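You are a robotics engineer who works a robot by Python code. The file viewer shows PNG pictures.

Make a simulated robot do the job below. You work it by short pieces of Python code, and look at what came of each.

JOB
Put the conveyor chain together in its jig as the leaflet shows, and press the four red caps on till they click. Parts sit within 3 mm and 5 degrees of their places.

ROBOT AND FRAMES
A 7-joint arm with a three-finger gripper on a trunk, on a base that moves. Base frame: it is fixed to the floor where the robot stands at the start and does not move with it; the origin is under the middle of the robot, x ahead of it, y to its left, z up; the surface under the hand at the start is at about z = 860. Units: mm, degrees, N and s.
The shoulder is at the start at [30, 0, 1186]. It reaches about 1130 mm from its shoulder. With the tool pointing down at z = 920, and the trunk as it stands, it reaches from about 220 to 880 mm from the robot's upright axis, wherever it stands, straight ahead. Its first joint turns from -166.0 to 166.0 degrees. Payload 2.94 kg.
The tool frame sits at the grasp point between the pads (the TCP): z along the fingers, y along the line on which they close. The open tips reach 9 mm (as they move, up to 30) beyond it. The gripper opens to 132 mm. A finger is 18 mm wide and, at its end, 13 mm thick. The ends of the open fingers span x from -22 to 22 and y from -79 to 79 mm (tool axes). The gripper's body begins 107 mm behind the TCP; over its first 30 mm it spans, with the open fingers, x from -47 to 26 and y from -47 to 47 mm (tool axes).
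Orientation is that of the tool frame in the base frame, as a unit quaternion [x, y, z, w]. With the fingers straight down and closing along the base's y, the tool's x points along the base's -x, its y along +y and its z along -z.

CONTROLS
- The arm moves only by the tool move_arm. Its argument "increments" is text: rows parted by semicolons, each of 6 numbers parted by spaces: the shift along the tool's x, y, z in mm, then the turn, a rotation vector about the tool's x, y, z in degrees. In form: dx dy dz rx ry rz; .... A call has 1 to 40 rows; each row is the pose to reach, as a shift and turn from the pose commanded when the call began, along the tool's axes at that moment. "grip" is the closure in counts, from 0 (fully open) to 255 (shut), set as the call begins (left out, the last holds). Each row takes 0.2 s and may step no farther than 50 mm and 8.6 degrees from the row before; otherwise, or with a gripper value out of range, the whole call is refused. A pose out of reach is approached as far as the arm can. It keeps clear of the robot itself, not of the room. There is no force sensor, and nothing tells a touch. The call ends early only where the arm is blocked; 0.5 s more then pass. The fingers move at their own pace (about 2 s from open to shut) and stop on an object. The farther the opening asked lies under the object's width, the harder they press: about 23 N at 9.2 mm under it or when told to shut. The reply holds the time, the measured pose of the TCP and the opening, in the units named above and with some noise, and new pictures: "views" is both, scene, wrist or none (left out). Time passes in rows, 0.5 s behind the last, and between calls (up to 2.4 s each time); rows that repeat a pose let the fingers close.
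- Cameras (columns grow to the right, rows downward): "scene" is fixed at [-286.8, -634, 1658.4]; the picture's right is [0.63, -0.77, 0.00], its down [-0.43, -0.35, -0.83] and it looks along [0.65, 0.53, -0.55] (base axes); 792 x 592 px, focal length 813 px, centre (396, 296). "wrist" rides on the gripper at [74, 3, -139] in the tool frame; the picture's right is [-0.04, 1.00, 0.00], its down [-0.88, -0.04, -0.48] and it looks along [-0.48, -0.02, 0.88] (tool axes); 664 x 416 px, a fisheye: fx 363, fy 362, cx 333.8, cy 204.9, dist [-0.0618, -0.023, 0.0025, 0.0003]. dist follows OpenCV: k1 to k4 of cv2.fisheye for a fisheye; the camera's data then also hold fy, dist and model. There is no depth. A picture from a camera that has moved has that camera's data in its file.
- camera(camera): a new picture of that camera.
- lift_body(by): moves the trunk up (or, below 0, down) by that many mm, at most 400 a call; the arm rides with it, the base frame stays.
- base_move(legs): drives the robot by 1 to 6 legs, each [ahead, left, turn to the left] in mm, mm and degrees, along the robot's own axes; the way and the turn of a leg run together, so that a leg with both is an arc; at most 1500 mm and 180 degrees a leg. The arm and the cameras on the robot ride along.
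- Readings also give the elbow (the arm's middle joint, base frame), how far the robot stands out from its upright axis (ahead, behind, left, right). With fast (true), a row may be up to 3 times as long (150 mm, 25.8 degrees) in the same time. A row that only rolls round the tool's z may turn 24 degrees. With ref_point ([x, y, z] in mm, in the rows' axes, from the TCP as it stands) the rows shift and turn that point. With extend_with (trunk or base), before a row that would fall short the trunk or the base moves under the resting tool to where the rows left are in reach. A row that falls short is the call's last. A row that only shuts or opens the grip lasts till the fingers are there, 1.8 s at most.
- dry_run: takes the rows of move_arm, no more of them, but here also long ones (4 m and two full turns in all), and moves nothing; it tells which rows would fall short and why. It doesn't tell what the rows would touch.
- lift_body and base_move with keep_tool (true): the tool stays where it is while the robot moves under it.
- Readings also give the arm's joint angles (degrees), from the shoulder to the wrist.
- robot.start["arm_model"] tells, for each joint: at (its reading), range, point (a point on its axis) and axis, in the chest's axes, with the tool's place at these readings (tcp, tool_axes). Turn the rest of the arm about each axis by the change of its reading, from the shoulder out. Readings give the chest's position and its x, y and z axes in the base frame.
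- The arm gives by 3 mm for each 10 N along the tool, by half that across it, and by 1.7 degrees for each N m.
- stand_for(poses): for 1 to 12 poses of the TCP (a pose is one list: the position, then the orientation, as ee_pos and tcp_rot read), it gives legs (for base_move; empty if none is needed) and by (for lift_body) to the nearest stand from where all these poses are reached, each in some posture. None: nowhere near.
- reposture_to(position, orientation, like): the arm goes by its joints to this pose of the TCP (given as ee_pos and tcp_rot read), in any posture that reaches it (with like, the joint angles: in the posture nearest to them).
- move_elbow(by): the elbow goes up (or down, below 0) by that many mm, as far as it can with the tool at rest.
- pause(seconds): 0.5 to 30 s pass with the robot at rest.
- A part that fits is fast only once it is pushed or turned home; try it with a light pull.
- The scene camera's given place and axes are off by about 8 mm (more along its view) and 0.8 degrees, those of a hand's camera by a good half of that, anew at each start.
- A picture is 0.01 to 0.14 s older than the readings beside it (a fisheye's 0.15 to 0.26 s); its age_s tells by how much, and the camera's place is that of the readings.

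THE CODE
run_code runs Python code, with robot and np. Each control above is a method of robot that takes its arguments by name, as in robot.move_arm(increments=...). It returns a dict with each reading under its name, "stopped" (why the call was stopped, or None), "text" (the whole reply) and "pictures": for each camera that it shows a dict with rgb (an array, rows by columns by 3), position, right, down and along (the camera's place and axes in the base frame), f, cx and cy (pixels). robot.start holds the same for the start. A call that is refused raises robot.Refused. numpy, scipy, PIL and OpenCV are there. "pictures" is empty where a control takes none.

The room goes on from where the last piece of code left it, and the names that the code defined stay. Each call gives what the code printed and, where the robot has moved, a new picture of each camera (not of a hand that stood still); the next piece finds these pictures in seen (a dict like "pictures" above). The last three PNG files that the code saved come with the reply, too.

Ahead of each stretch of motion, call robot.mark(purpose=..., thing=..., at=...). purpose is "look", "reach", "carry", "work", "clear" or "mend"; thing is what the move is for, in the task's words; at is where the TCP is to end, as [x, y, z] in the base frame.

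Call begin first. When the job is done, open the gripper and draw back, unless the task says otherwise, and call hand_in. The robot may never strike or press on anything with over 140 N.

Request:
begin()

```text
The code runs in /workdir/runs/start0.
time: 0.0
ee_pos: [481.6, -128.0, 1192.0]
tcp_rot: [0.0, 1.0, 0.0, -0.001]
finger_gap: 131.7
joint angles: [15.9, -3.3, 16.9, 104.0, 0.0, 62.3, -16.0]
elbow: [106.7, -23.9, 1617.5]
trunk travel left (down, up): [-250.0, 290.0]
robot x, y, heading: [0.5, 0.2, -0.2]
stands out: [539.0, 270.0, 274.0, 270.0]
chest position: [3.8, 0.5, 1186.3]
chest axes: [[1.0, 0.0, -0.0032], [0.0, 1.0, -0.0002], [0.0032, 0.0002, 1.0]]
at 0 s; pictures: scene, wrist
```

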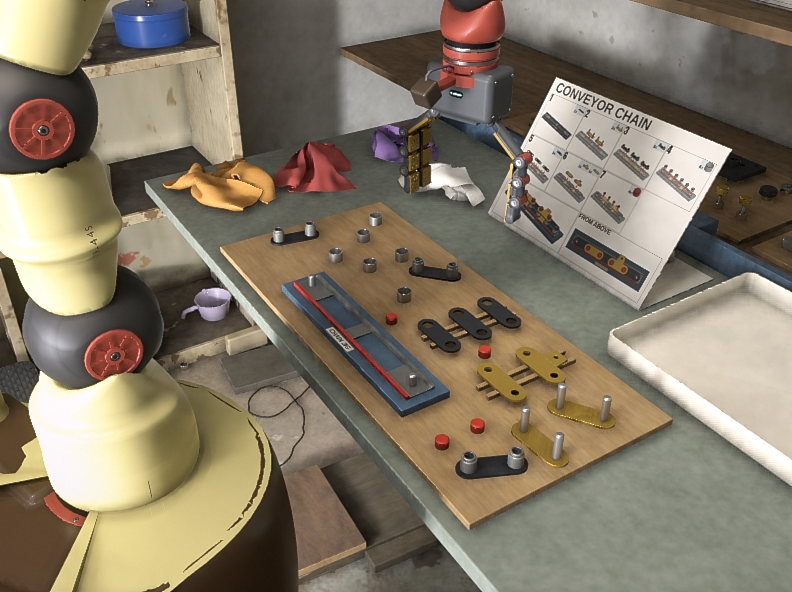

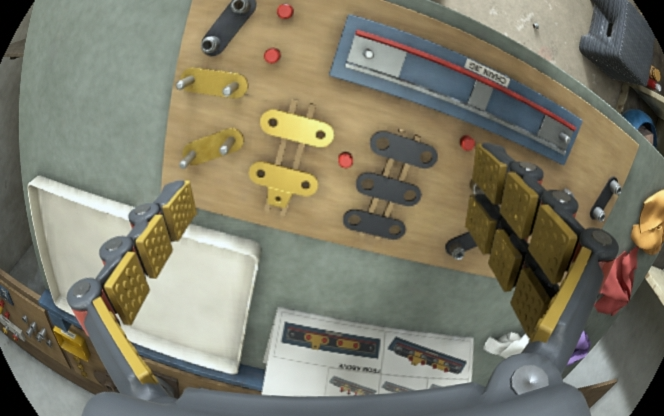

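```python
from PIL import Image
import cv2, json
print(robot.start.keys())
for k,v in robot.start.items():
    if k not in ('pictures','text'): print(k, v)
for n,p in robot.start['pictures'].items():
    print(n,{k:v for k,v in p.items() if k!='rgb'})
S=robot.start['pictures']['scene']; W=robot.start['pictures']['wrist']
def crop(img,x0,y0,x1,y1,s,name):
    im=Image.fromarray(img[y0:y1,x0:x1]).resize((int((x1-x0)*s),int((y1-y0)*s)),Image.LANCZOS); im.save(name)
crop(S['rgb'],480,65,740,315,5,'a.png')
crop(S['rgb'],210,190,680,530,3,'b.png')
crop(W['rgb'],150,0,650,416,3,'c.png')
```

```text
dict_keys(['stopped', 'text', 'time', 'ee_pos', 'tcp_rot', 'finger_gap', 'joint angles', 'elbow', 'trunk travel left (down, up)', 'robot x, y, heading', 'stands out', 'chest position', 'chest axes', 'pictures', 'arm_model'])
stopped None
time 0.0
ee_pos [481.6, -128.0, 1192.0]
tcp_rot [0.0, 1.0, 0.0, -0.001]
finger_gap 131.7
joint angles [15.9, -3.3, 16.9, 104.0, 0.0, 62.3, -16.0]
elbow [106.7, -23.9, 1617.5]
trunk travel left (down, up) [-250.0, 290.0]
robot x, y, heading [0.5, 0.2, -0.2]
stands out [539.0, 270.0, 274.0, 270.0]
chest position [3.8, 0.5, 1186.3]
chest axes [[1.0, 0.0, -0.0032], [0.0, 1.0, -0.0002], [0.0032, 0.0002, 1.0]]
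arm_model {'at': [15.94, -3.29, 16.89, 104.02, 0.03, 62.26, -15.96], 'range': [[-164.0, 164.0], [-84.0, 118.0], [-26.0, 95.0], [2.0, 147.0], [-164.0, 164.0], [-115.0, 115.0], [-172.0, 172.0]], 'point': [[26.8, -0.2, -176.8], [26.2, -0.2, 1.2], [13.1, 3.3, 224.3], [101.8, -22.3, 432.2], [233.0, -59.7, 408.2], [472.5, -128.0, 278.9], [472.9, -128.0, 208.9]], 'axis': [[0.0032, 0.0002, -1.0], [0.2747, 0.9615, 0.0011], [0.2747, 0.9615, 0.0011], [0.2747, 0.9615, 0.0011], [0.8535, -0.2433, -0.4608], [0.2749, 0.9615, 0.0015], [0.0054, 0.0001, -1.0]], 'slides': [False, False, False, False, False, False, False], 'tcp': [474.0, -128.0, 10.9], 'tool_axes': [[-1.0, 0.0, -0.0054], [0.0, 1.0, 0.0001], [0.0054, 0.0001, -1.0]]}
scene {'position': array([-286.8, -634. , 1658.4]), 'right': array([ 0.6324, -0.7747,  0.    ]), 'down': array([-0.4265, -0.3481, -0.8348]), 'along': array([ 0.6467,  0.5279, -0.5505]), 'f': 813.3, 'cx': 396.0, 'cy': 296.0, 'age_s': 0.04}
wrist {'position': array([ 407.8, -123.9, 1330.7]), 'right': array([ 0.0429,  0.9991, -0.0016]), 'down': array([ 0.8791, -0.0369,  0.4753]), 'along': array([ 0.4748, -0.0218, -0.8798]), 'f': 363.0, 'cx': 333.8, 'cy': 204.9, 'fy': 362.0, 'dist': array([-0.0618, -0.023 ,  0.0025,  0.0003]), 'model': 'fisheye', 'age_s': 0.194}
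at 0 s; pictures: a.png, b.png, c.png
```

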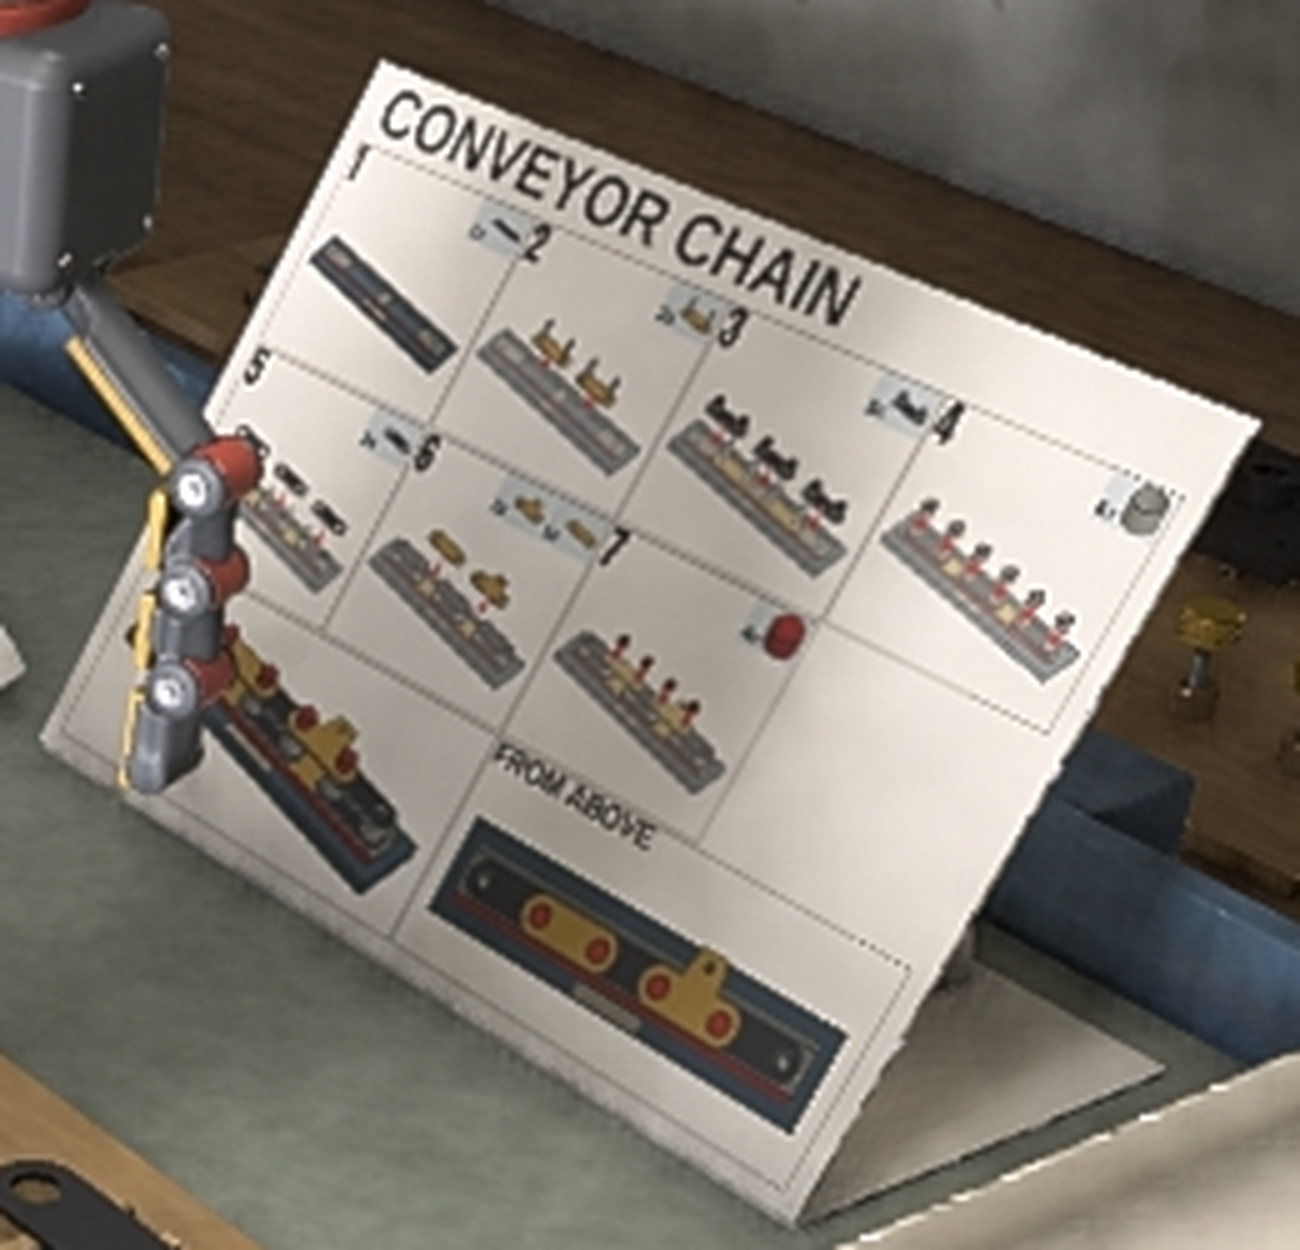

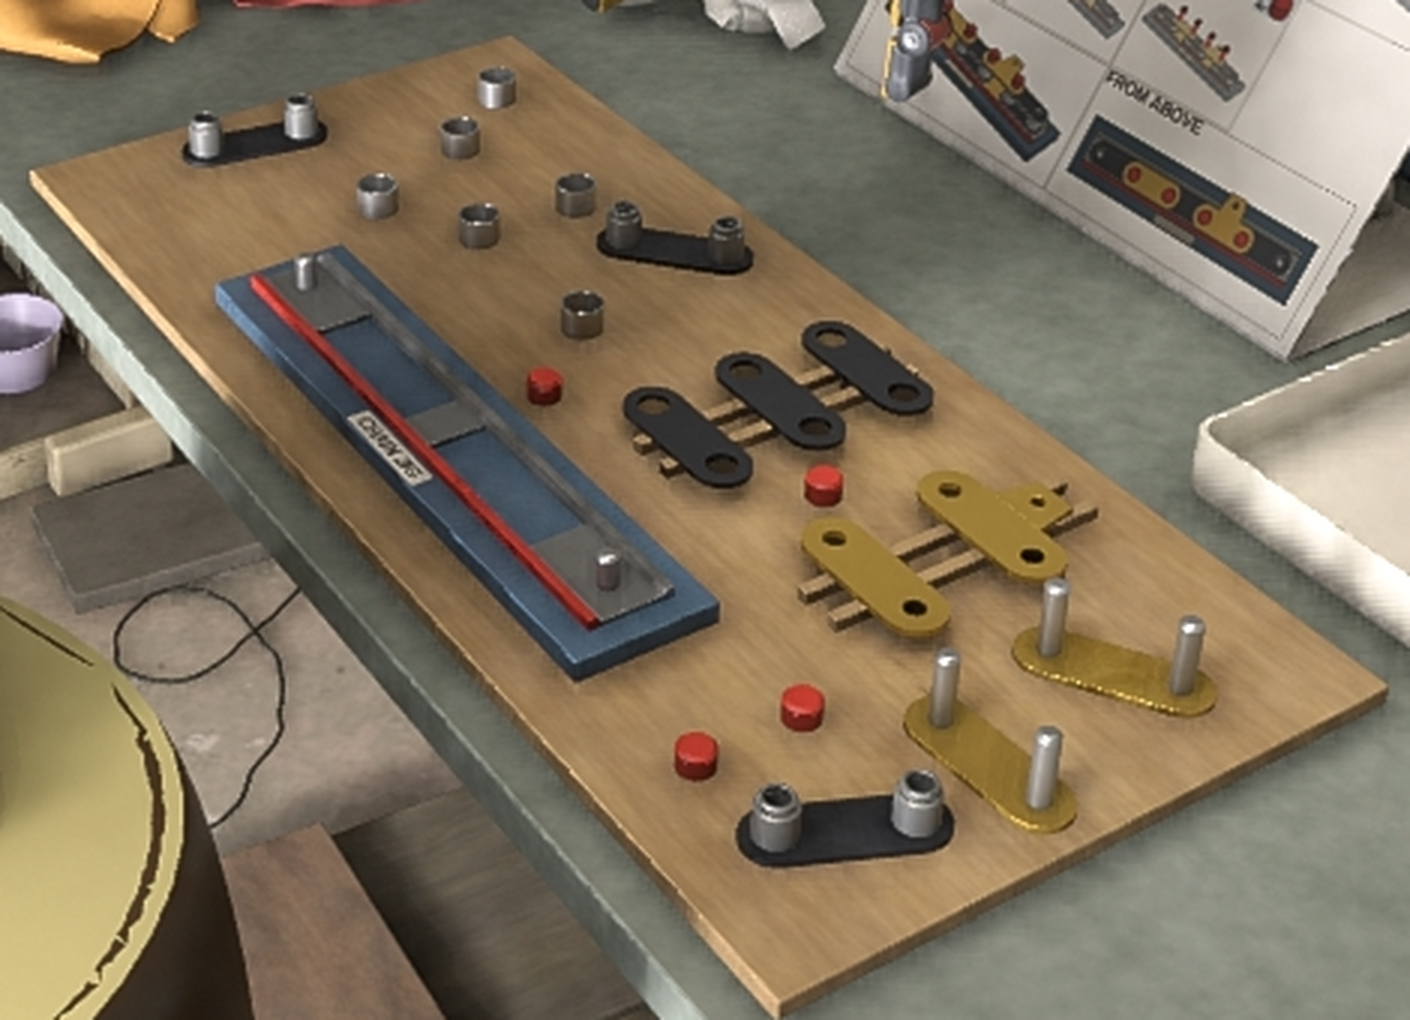

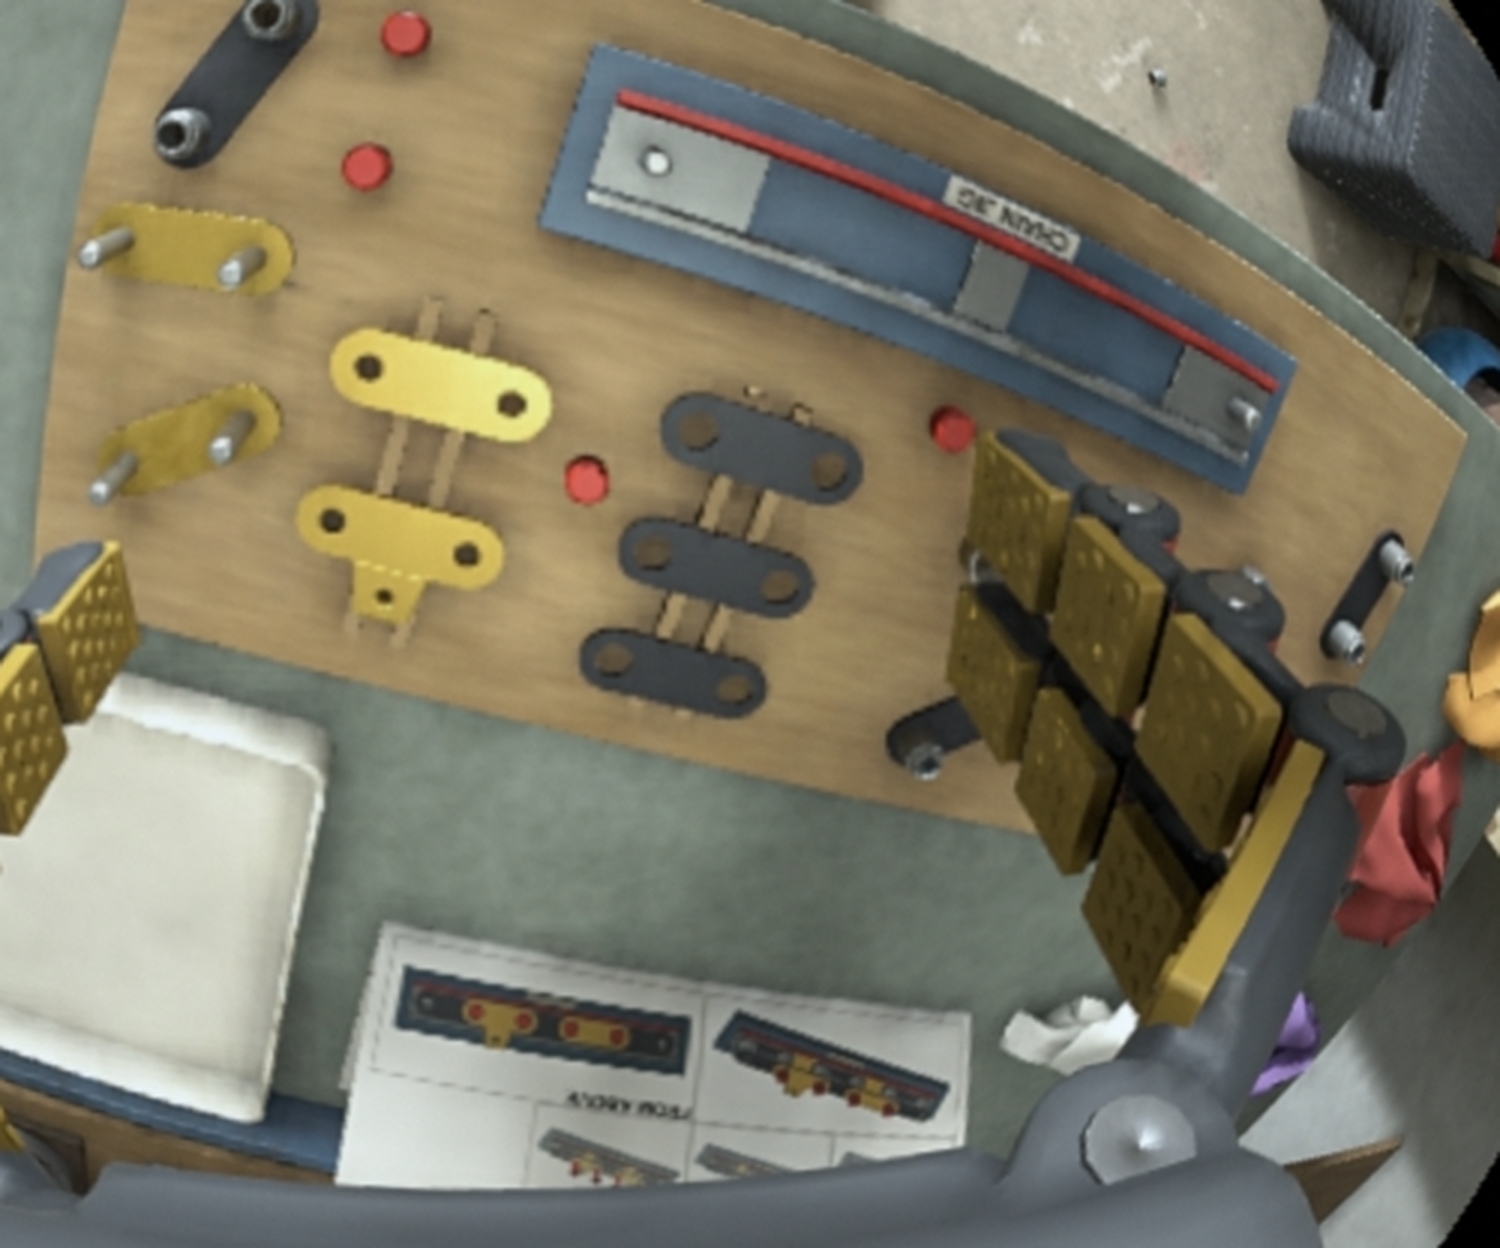

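```python
def grab(cam,n=6):
    ims=[];P=None
    for i in range(n):
        r=robot.camera(camera=cam); P=r['pictures'][cam]; ims.append(P['rgb'].astype(np.float32))
    Q=dict(P); Q['rgb']=np.clip(np.mean(ims,0),0,255).astype(np.uint8); Q['r']={k:v for k,v in r.items() if k not in('pictures',)}
    return Q
S0=grab('scene',10); W0=grab('wrist',10)
print(S0['r']); print({k:v for k,v in W0.items() if k not in('rgb','r')})
src=np.float32([[556,77],[732,149],[639,310],[488,213]])
dst=np.float32([[0,0],[1400,0],[1400,1200],[0,1200]])
H=cv2.getPerspectiveTransform(src,dst)
Image.fromarray(cv2.warpPerspective(S0['rgb'],H,(1400,1200),flags=cv2.INTER_CUBIC)).save('a.png')
im=Image.fromarray(W0['rgb'][290:410,250:490]).rotate(180).resize((1440,720),Image.BICUBIC); im.save('b.png')
```

```text
{'stopped': None, 'text': 'taken', 'taken': ''}
{'position': array([ 407.8, -123.9, 1330.7]), 'right': array([ 0.0429,  0.9991, -0.0016]), 'down': array([ 0.8791, -0.0369,  0.4753]), 'along': array([ 0.4748, -0.0218, -0.8798]), 'f': 363.0, 'cx': 333.8, 'cy': 204.9, 'fy': 362.0, 'dist': array([-0.0618, -0.023 ,  0.0025,  0.0003]), 'model': 'fisheye', 'age_s': 0.194}
at 0 s; pictures: a.png, b.png
```

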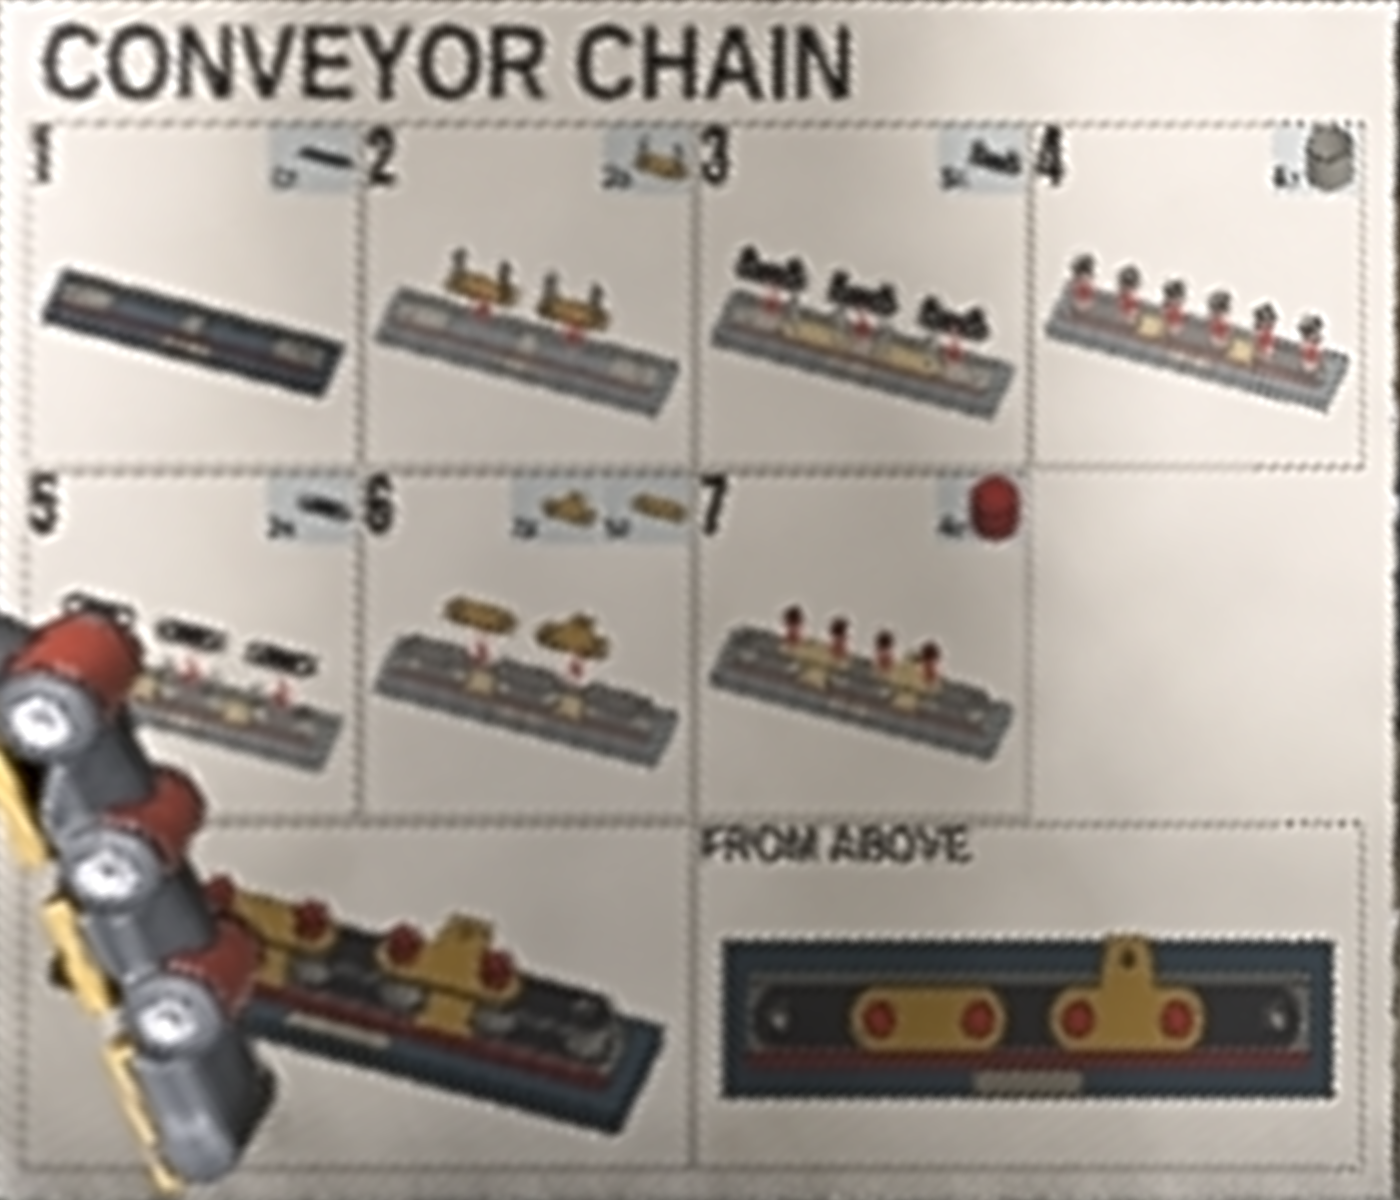

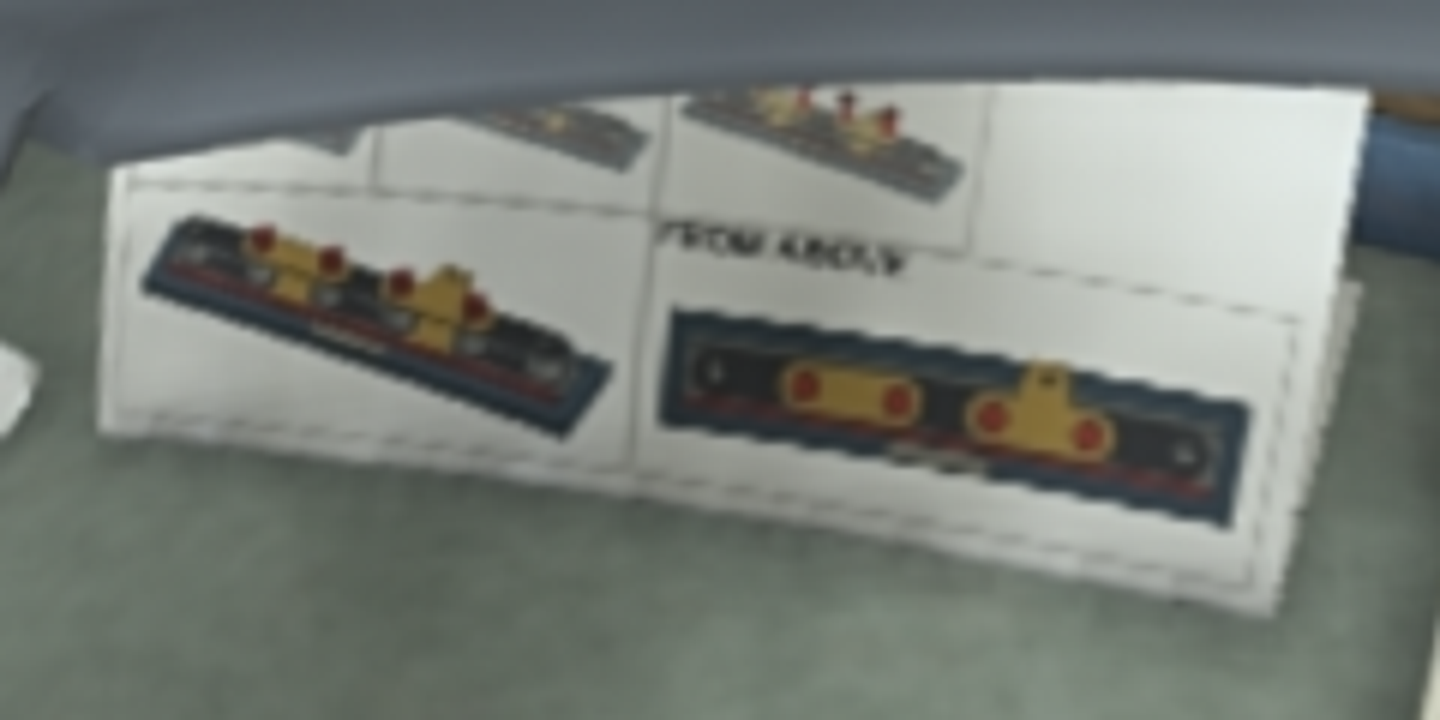

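```python
from PIL import ImageDraw
from scipy.spatial.transform import Rotation as Rot
from scipy.optimize import least_squares
def zoom(P,x0,y0,x1,y1,s,name,pts=None,step=10,gain=1.0,gamma=1.0):
    img=P['rgb'] if isinstance(P,dict) else P
    M=np.float32([[s,0,-x0*s+s/2-0.5],[0,s,-y0*s+s/2-0.5]])
    o=cv2.warpAffine(img,M,(int((x1-x0)*s),int((y1-y0)*s)),flags=cv2.INTER_CUBIC)
    if gain!=1.0 or gamma!=1.0: o=np.clip(((o/255.)**gamma)*255*gain,0,255).astype(np.uint8)
    im=Image.fromarray(o); d=ImageDraw.Draw(im)
    f=lambda u,v:((u-x0)*s+s/2-0.5,(v-y0)*s+s/2-0.5)
    for u in range((x0//step+1)*step,x1,step):
        a=f(u,0)[0]; d.line([a,0,a,8],fill=(0,255,255)); d.text((a+2,8),str(u),fill=(0,255,255))
    for v in range((y0//step+1)*step,y1,step):
        a=f(0,v)[1]; d.line([0,a,8,a],fill=(0,255,255)); d.text((10,a-4),str(v),fill=(0,255,255))
    if pts is not None:
        for p in pts:
            a,b=f(*p); d.ellipse([a-1.2,b-1.2,a+1.2,b+1.2],fill=(255,0,255))
    if name: im.save(name)
    return im
def cam_R(P):
    R=np.stack([P['right'],P['down'],P['along']],1)
    U,_,Vt=np.linalg.svd(R); return U@Vt
def proj(P,X):
    X=np.asarray(X,float); c=(X-P['position'])@cam_R(P)
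    if P.get('model')=='fisheye':
        r=np.hypot(c[...,0],c[...,1])+1e-12; th=np.arctan2(r,c[...,2]); k=P['dist']
        td=th*(1+k[0]*th**2+k[1]*th**4+k[2]*th**6+k[3]*th**8)
        return np.stack([P['cx']+P['f']*td*c[...,0]/r,P['cy']+P['fy']*td*c[...,1]/r],-1)
    return np.stack([P['cx']+P['f']*c[...,0]/c[...,2],P['cy']+P['f']*c[...,1]/c[...,2]],-1)
def ray(P,uv):
    uv=np.asarray(uv,float)
    if P.get('model')=='fisheye':
        x=(uv[...,0]-P['cx'])/P['f']; y=(uv[...,1]-P['cy'])/P['fy']; td=np.hypot(x,y)+1e-12; th=td.copy(); k=P['dist']
        for i in range(12):
            th=th-(th*(1+k[0]*th**2+k[1]*th**4+k[2]*th**6+k[3]*th**8)-td)/(1+3*k[0]*th**2+5*k[1]*th**4+7*k[2]*th**6+9*k[3]*th**8)
        c=np.stack([np.sin(th)*x/td,np.sin(th)*y/td,np.cos(th)],-1)
    else:
        c=np.stack([(uv[...,0]-P['cx'])/P['f'],(uv[...,1]-P['cy'])/P['f'],np.ones(uv.shape[:-1])],-1); c/=np.linalg.norm(c,axis=-1,keepdims=True)
    return c@cam_R(P).T
def onz(P,uv,z):
    d=ray(P,uv); t=(z-P['position'][2])/d[...,2]; return P['position']+d*t[...,None]
def tri(obs):
    A=np.zeros((3,3));b=np.zeros(3)
    for P,uv in obs:
        d=ray(P,uv);M=np.eye(3)-np.outer(d,d);A+=M;b+=M@P['position']
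    X=np.linalg.solve(A,b); return X,[np.round(proj(P,X)-uv,1) for P,uv in obs]
zoom(S0,400,290,630,490,6,'a.png')
zoom(S0,255,200,475,425,6,'b.png')
zoom(W0,160,0,400,230,6,'c.png')
```

```text
at 0 s; pictures: a.png, b.png, c.png
```

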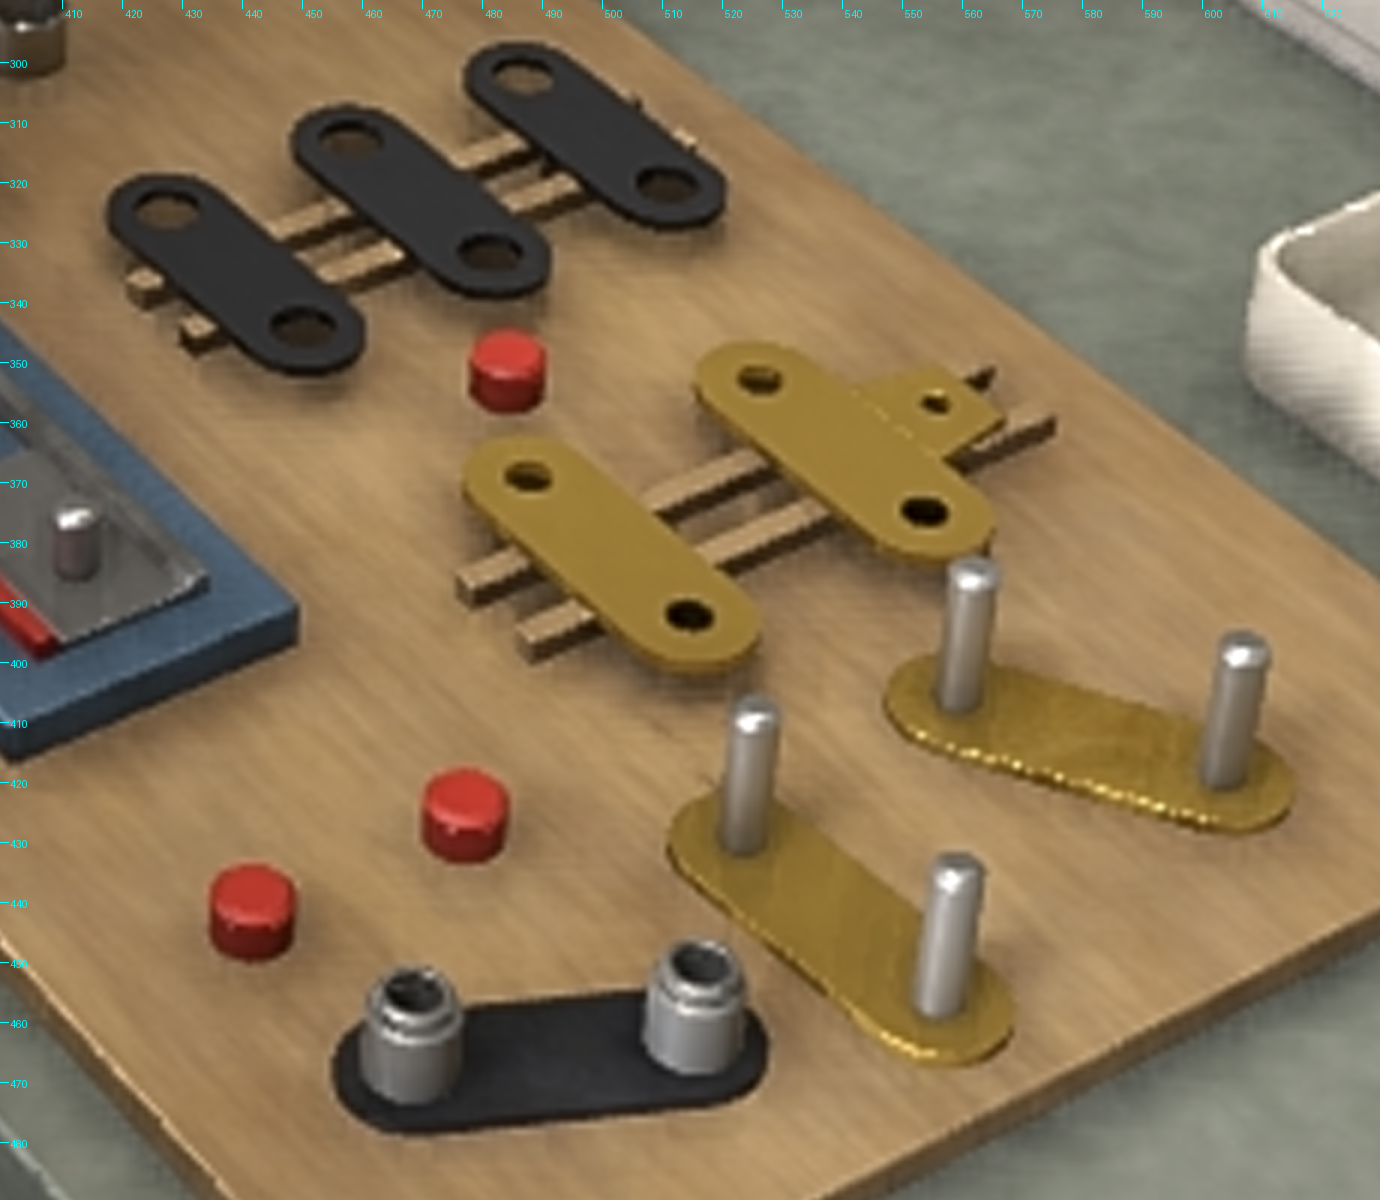

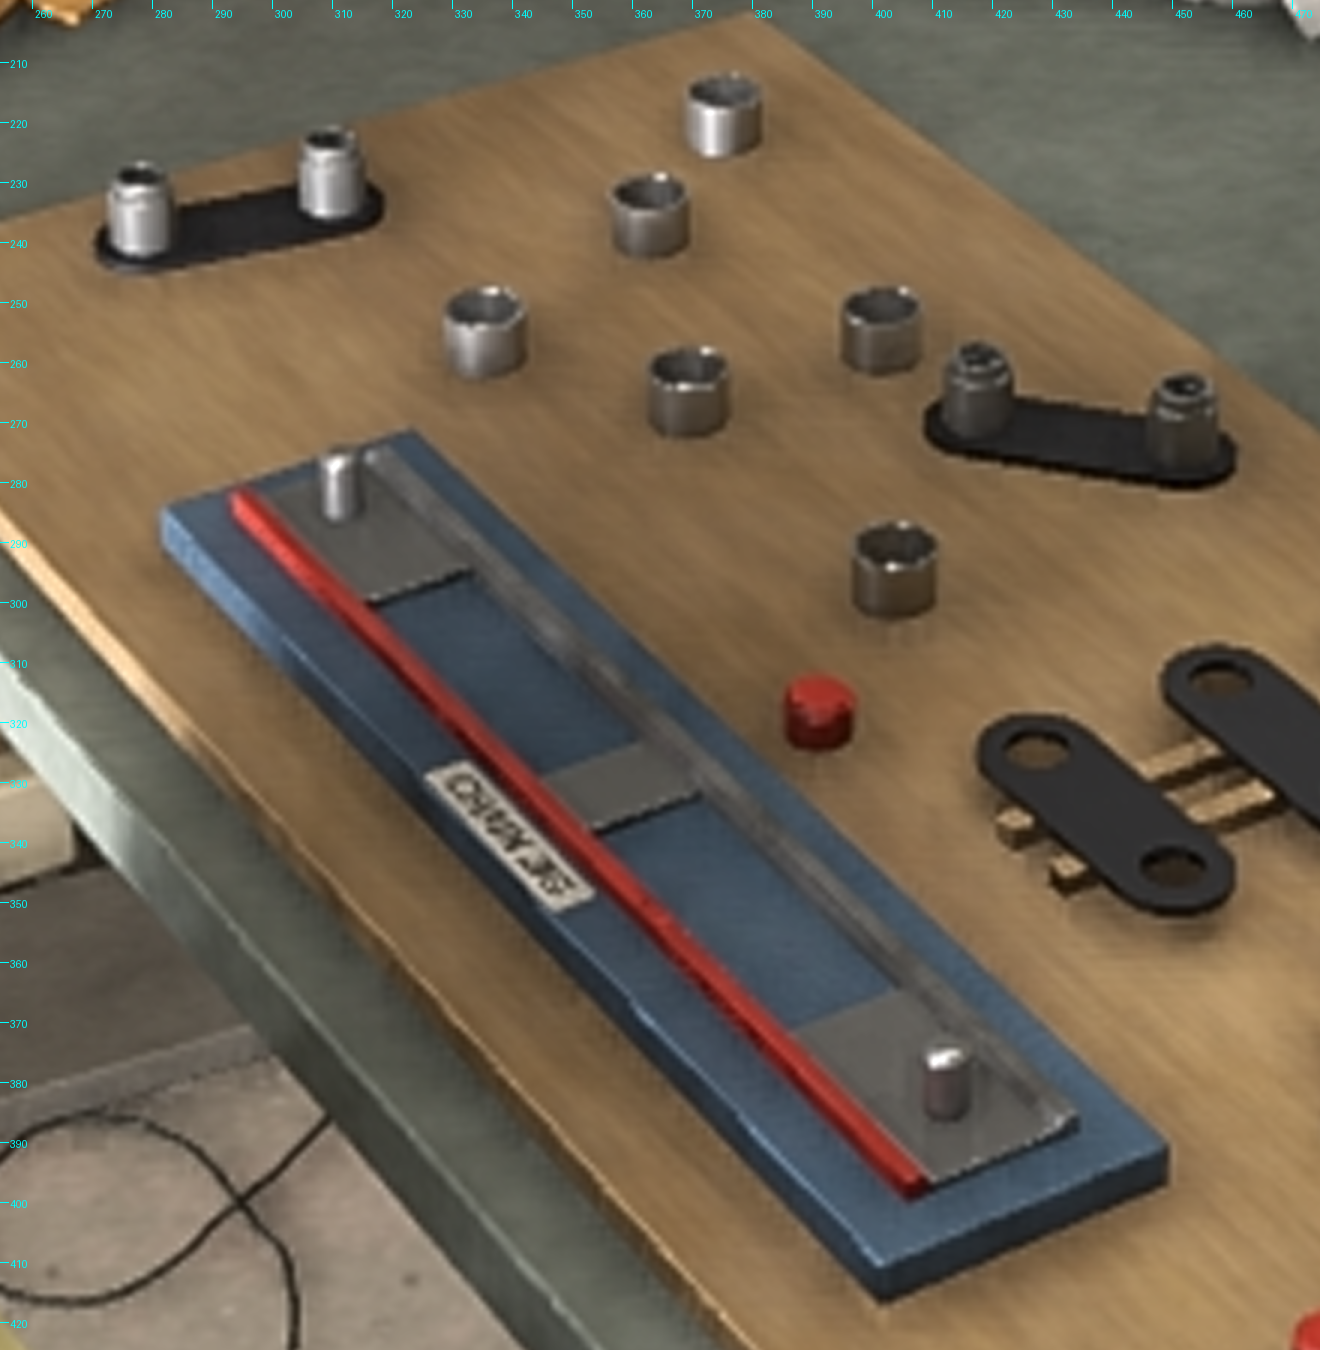

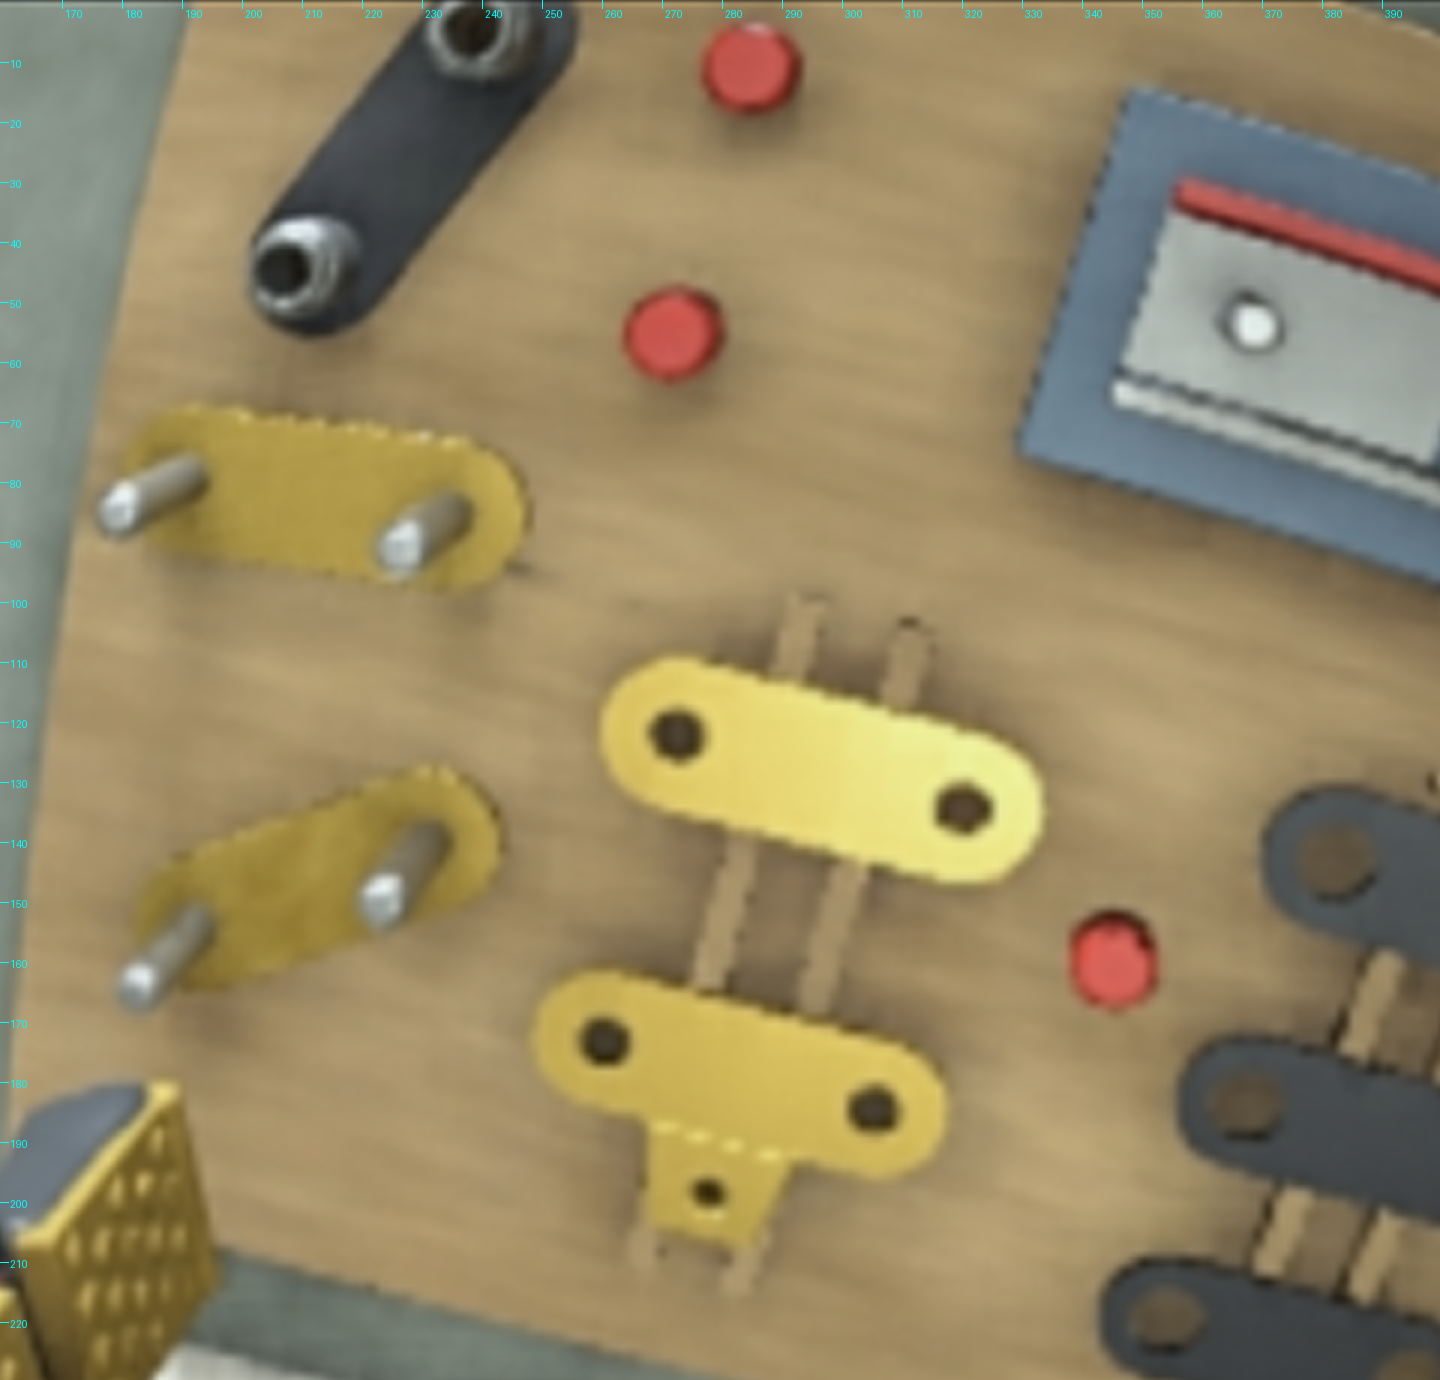

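```python
zoom(W0,330,0,650,280,4.5,'a.png')
zoom(S0,210,190,690,540,3,'b.png',step=20)
```

```text
at 0 s; pictures: a.png, b.png
```

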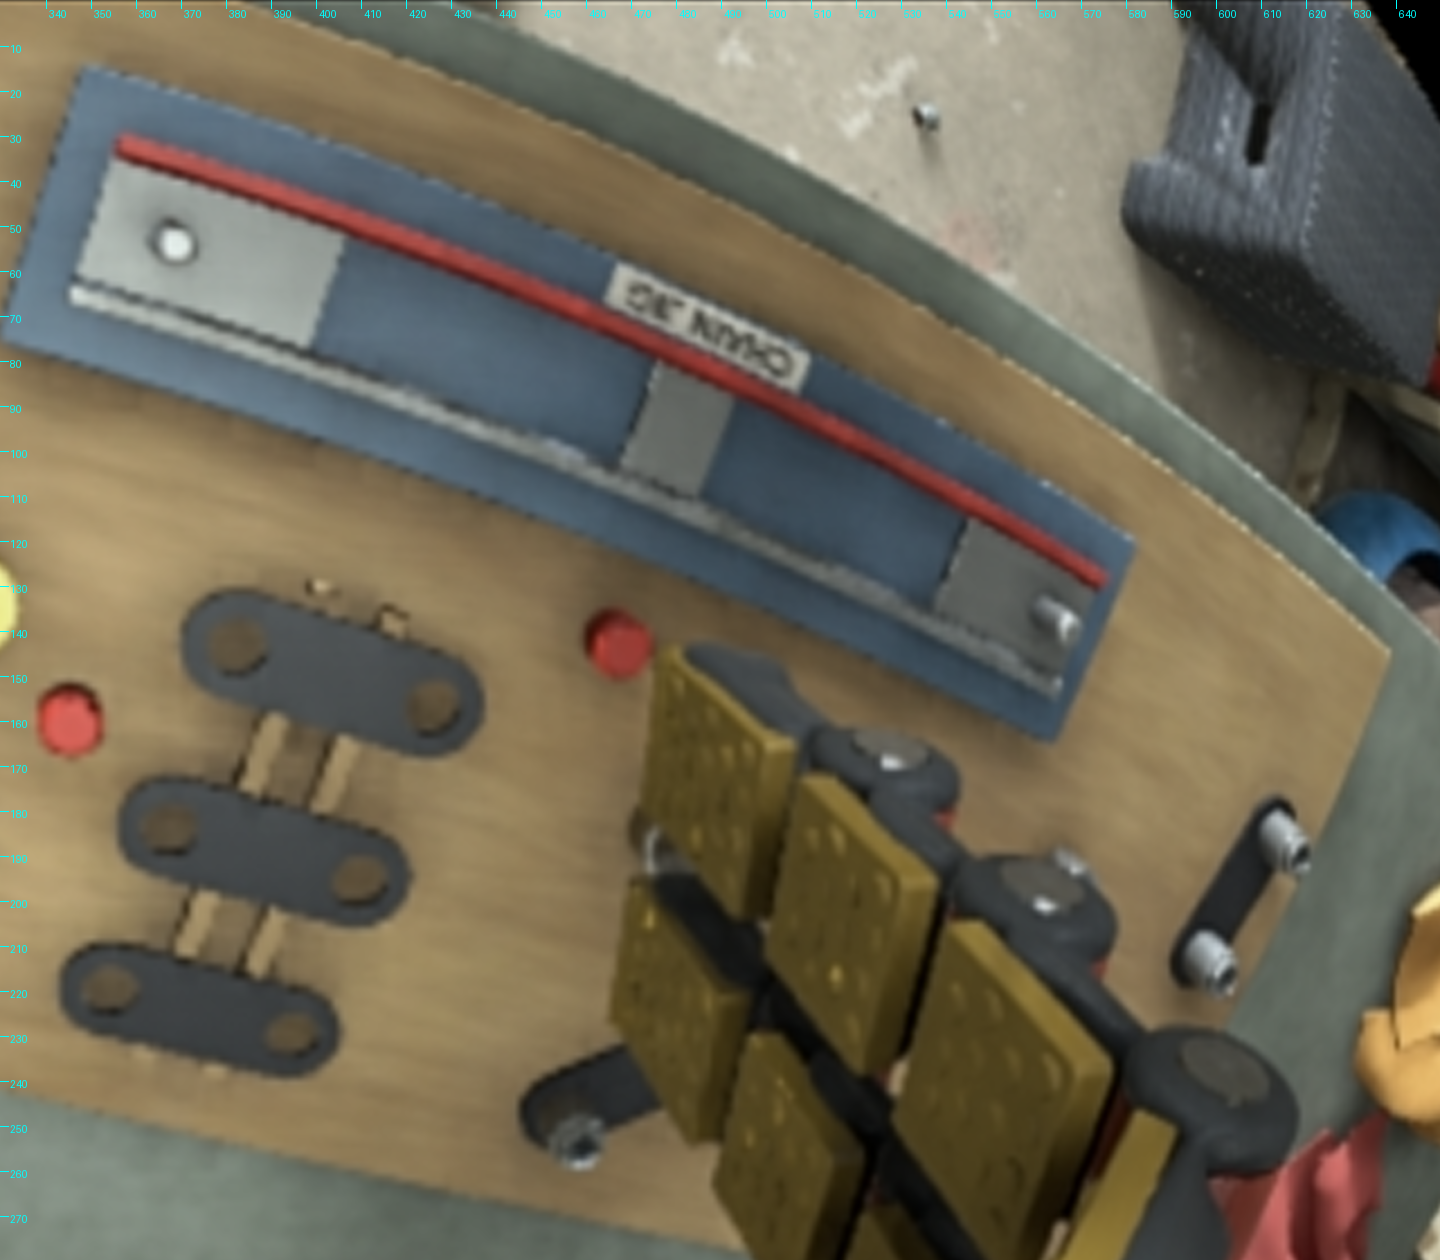

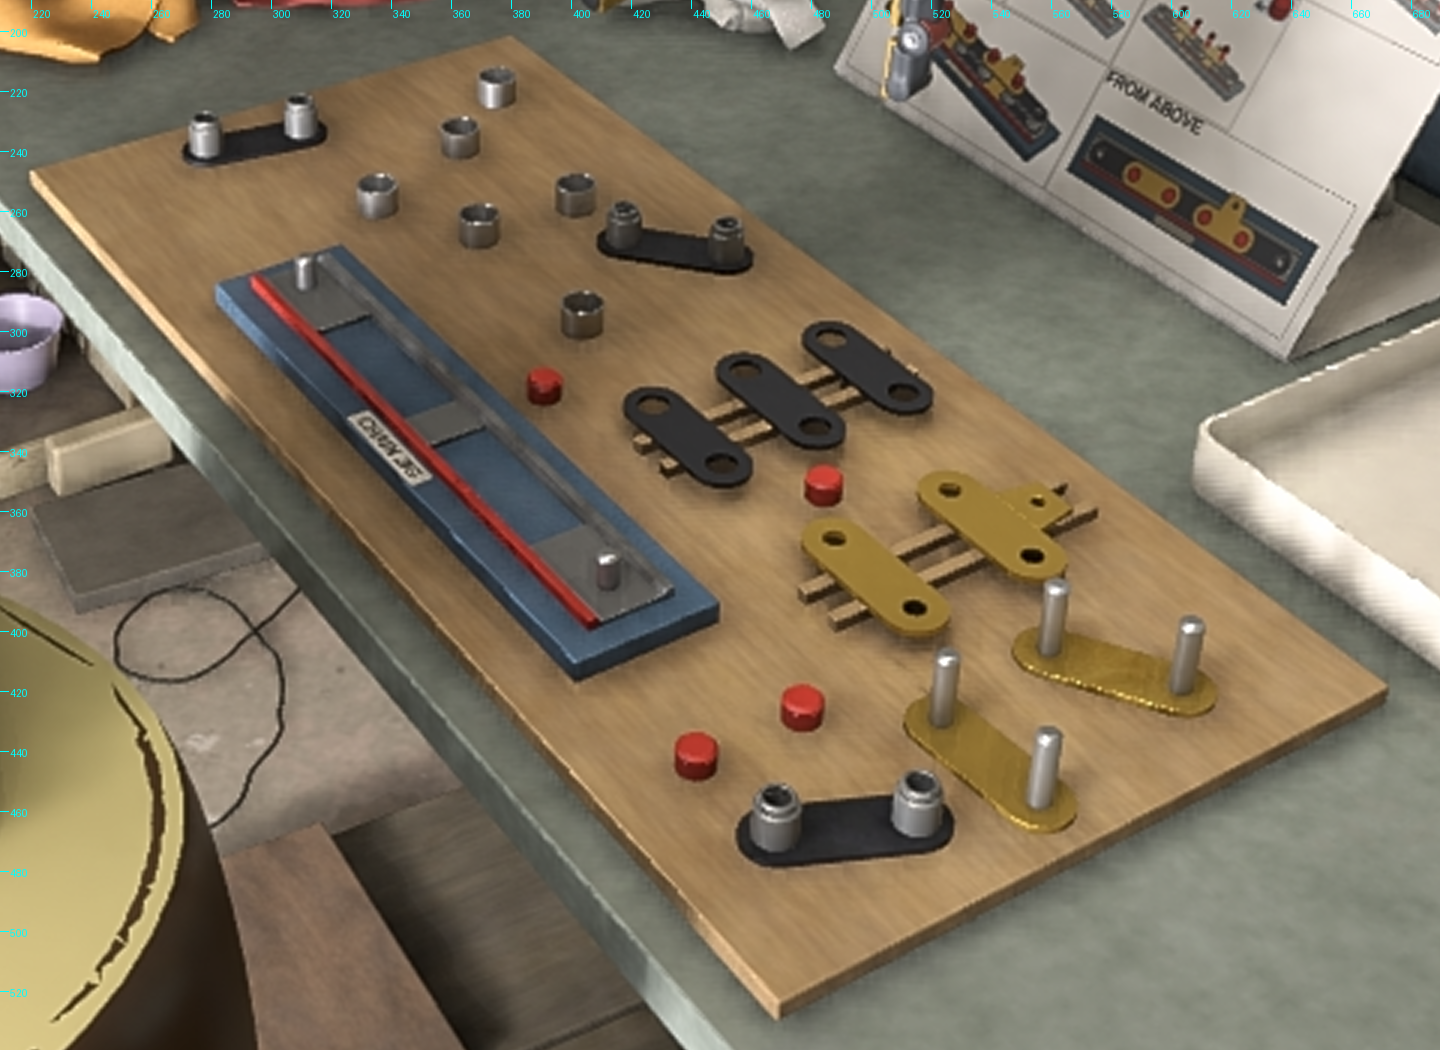

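```python
def Z(x0,y0,s): return lambda a,b:np.array([x0+(a+0.5)/s-0.5,y0+(b+0.5)/s-0.5])
sa=Z(400,290,6);sb=Z(255,200,6);sc=Z(210,190,3);wc=Z(160,0,6);wa=Z(330,0,4.5)
C={
'i1p':(sa(167,208),wa(433,705)),'i1m':(sa(303,325),wa(237,645)),
'i2p':(sa(352,136),wa(359,878)),'i2m':(sa(489,251),wa(168,829)),
'i3p':(sa(522,75),wa(291,1032)),'i3m':(sa(667,185),wa(109,990)),
'o1p':(sa(528,476),wc(963,809)),'o1m':(sa(689,615),wc(678,734)),
'o2p':(sa(759,379),wc(874,1110)),'o2m':(sa(925,511),wc(605,1041)),'o2t':(sa(935,403),wc(708,1192)),
'c1':(sb(819,696),wa(619,646)),'c2':(sa(507,351),wc(1113,963)),'c3':(sa(465,795),wc(671,335)),'c4':(sa(253,892),wc(749,69)),
'pAp':(sa(757,710),wc(401,550)),'pAm':(sa(959,867),wc(119,511)),'pBp':(sa(974,572),wc(381,901)),'pBm':(sa(1245,645),wc(139,985)),
'b1n':(sa(412,990),wc(470,30)),'b1f':(sa(700,963),wc(281,271)),
'b2m':(sb(1184,385),wa(578,1146)),'b3n':(sb(137,176),wa(1297,853)),'b3f':(sb(328,139),wa(1222,977)),
'pegm':(sa(76,516),wc(1253,325)),'pegp':(sb(341,457),wa(1065,625)),
'jnm':(sb(882,1272),wa(85,65)),'jfm':(sb(1168,1148),wc(1016,449)),'jnp':(sb(162,512),wa(1135,540)),'jfp':(sb(412,430),wa(1053,742)),
'bnp':(sc(31,173),wa(1390,652))}
for k,(a,b) in C.items():
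    X,e=tri([(S0,a),(W0,b)]); print(k,np.round(X,1),e)
```

```text
i1p [566.5  -9.7 908.4] [array([ 3.8, -0. ]), array([ 3.7, -2.8])]
i1m [547.9 -67.  908.1] [array([ 3.4, -0.3]), array([ 3.2, -2.8])]
i2p [617.9 -31.5 914.5] [array([ 3. , -0.5]), array([ 2.7, -2.5])]
i2m [601.3 -87.3 911.7] [array([ 3. , -0.7]), array([ 2.6, -2.8])]
i3p [668.6 -50.9 916.6] [array([ 2.4, -0.7]), array([ 2. , -2.2])]
i3m [ 654.2 -106.3  912.4] [array([ 2. , -0.8]), array([ 1.5, -1.9])]
o1p [ 535.2 -143.7  905.8] [array([ 2.9, -0.7]), array([ 2.5, -2.6])]
o1m [ 516.3 -201.5  904.5] [array([ 2.5, -0.7]), array([ 2. , -2.3])]
o2p [ 601.6 -167.5  908.4] [array([ 2.1, -0.8]), array([ 1.6, -2. ])]
o2m [ 583.7 -225.3  906.2] [array([ 1.7, -0.8]), array([ 1.2, -1.7])]
o2t [ 620.3 -206.5  908.4] [array([ 1.5, -0.7]), array([ 1.1, -1.6])]
c1 [548.4  48.2 908. ] [array([4.7, 0.7]), array([ 4.9, -2.9])]
c2 [ 568.4 -114.5  911.1] [array([ 2.8, -0.6]), array([ 2.4, -2.5])]
c3 [ 432.7 -195.7  902.2] [array([ 3.3, -0.5]), array([ 2.8, -2.7])]
c4 [ 378.2 -176.8  900.1] [array([ 3.8, -0.1]), array([ 3.3, -2.8])]
pAp [ 467.5 -247.1  933. ] [array([ 2.4, -0.7]), array([ 1.9, -2.2])]
pAm [ 451.7 -306.8  932.2] [array([ 2. , -0.7]), array([ 1.4, -1.8])]
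pBp [ 538.4 -260.9  934.8] [array([ 1.8, -0.8]), array([ 1.3, -1.9])]
pBm [ 553.6 -320.5  934.2] [array([ 0.8, -0.5]), array([ 0.5, -0.8])]
b1n [ 363.5 -229.   914. ] [array([ 3.7, -0.4]), array([ 3. , -2.8])]
b1f [ 408.3 -271.9  915.1] [array([ 2.9, -0.7]), array([ 2.2, -2.4])]
b2m [700.4  41.1 939.8] [array([ 3.3, -0.6]), array([ 3. , -2.8])]
b3n [629.4 394.6 903.4] [array([4.6, 4.9]), array([5.3, 0.8])]
b3f [681.5 359.3 908. ] [array([5. , 4.4]), array([5.6, 0.2])]
pegm [434.9 -82.6 923.1] [array([4.2, 0.2]), array([ 4.2, -3. ])]
pegp [533.3 209.8 922.3] [array([5.1, 3.2]), array([ 5.9, -0.9])]
jnm [ 386.5 -102.   898.9] [array([4.2, 0.3]), array([ 4. , -2.8])]
jfm [ 460.8 -128.8  903.2] [array([ 3.5, -0.3]), array([ 3.2, -2.8])]
jnp [509.6 261.8 893.8] [array([4.6, 3.5]), array([ 5.2, -0.4])]
jfp [582.8 230.6 899.9] [array([4.9, 2.8]), array([ 5.4, -1. ])]
bnp [549.6 476.  869.5] [array([3.6, 4.6]), array([4.1, 1.1])]
at 0 s; pictures: none, as the robot has not moved
```

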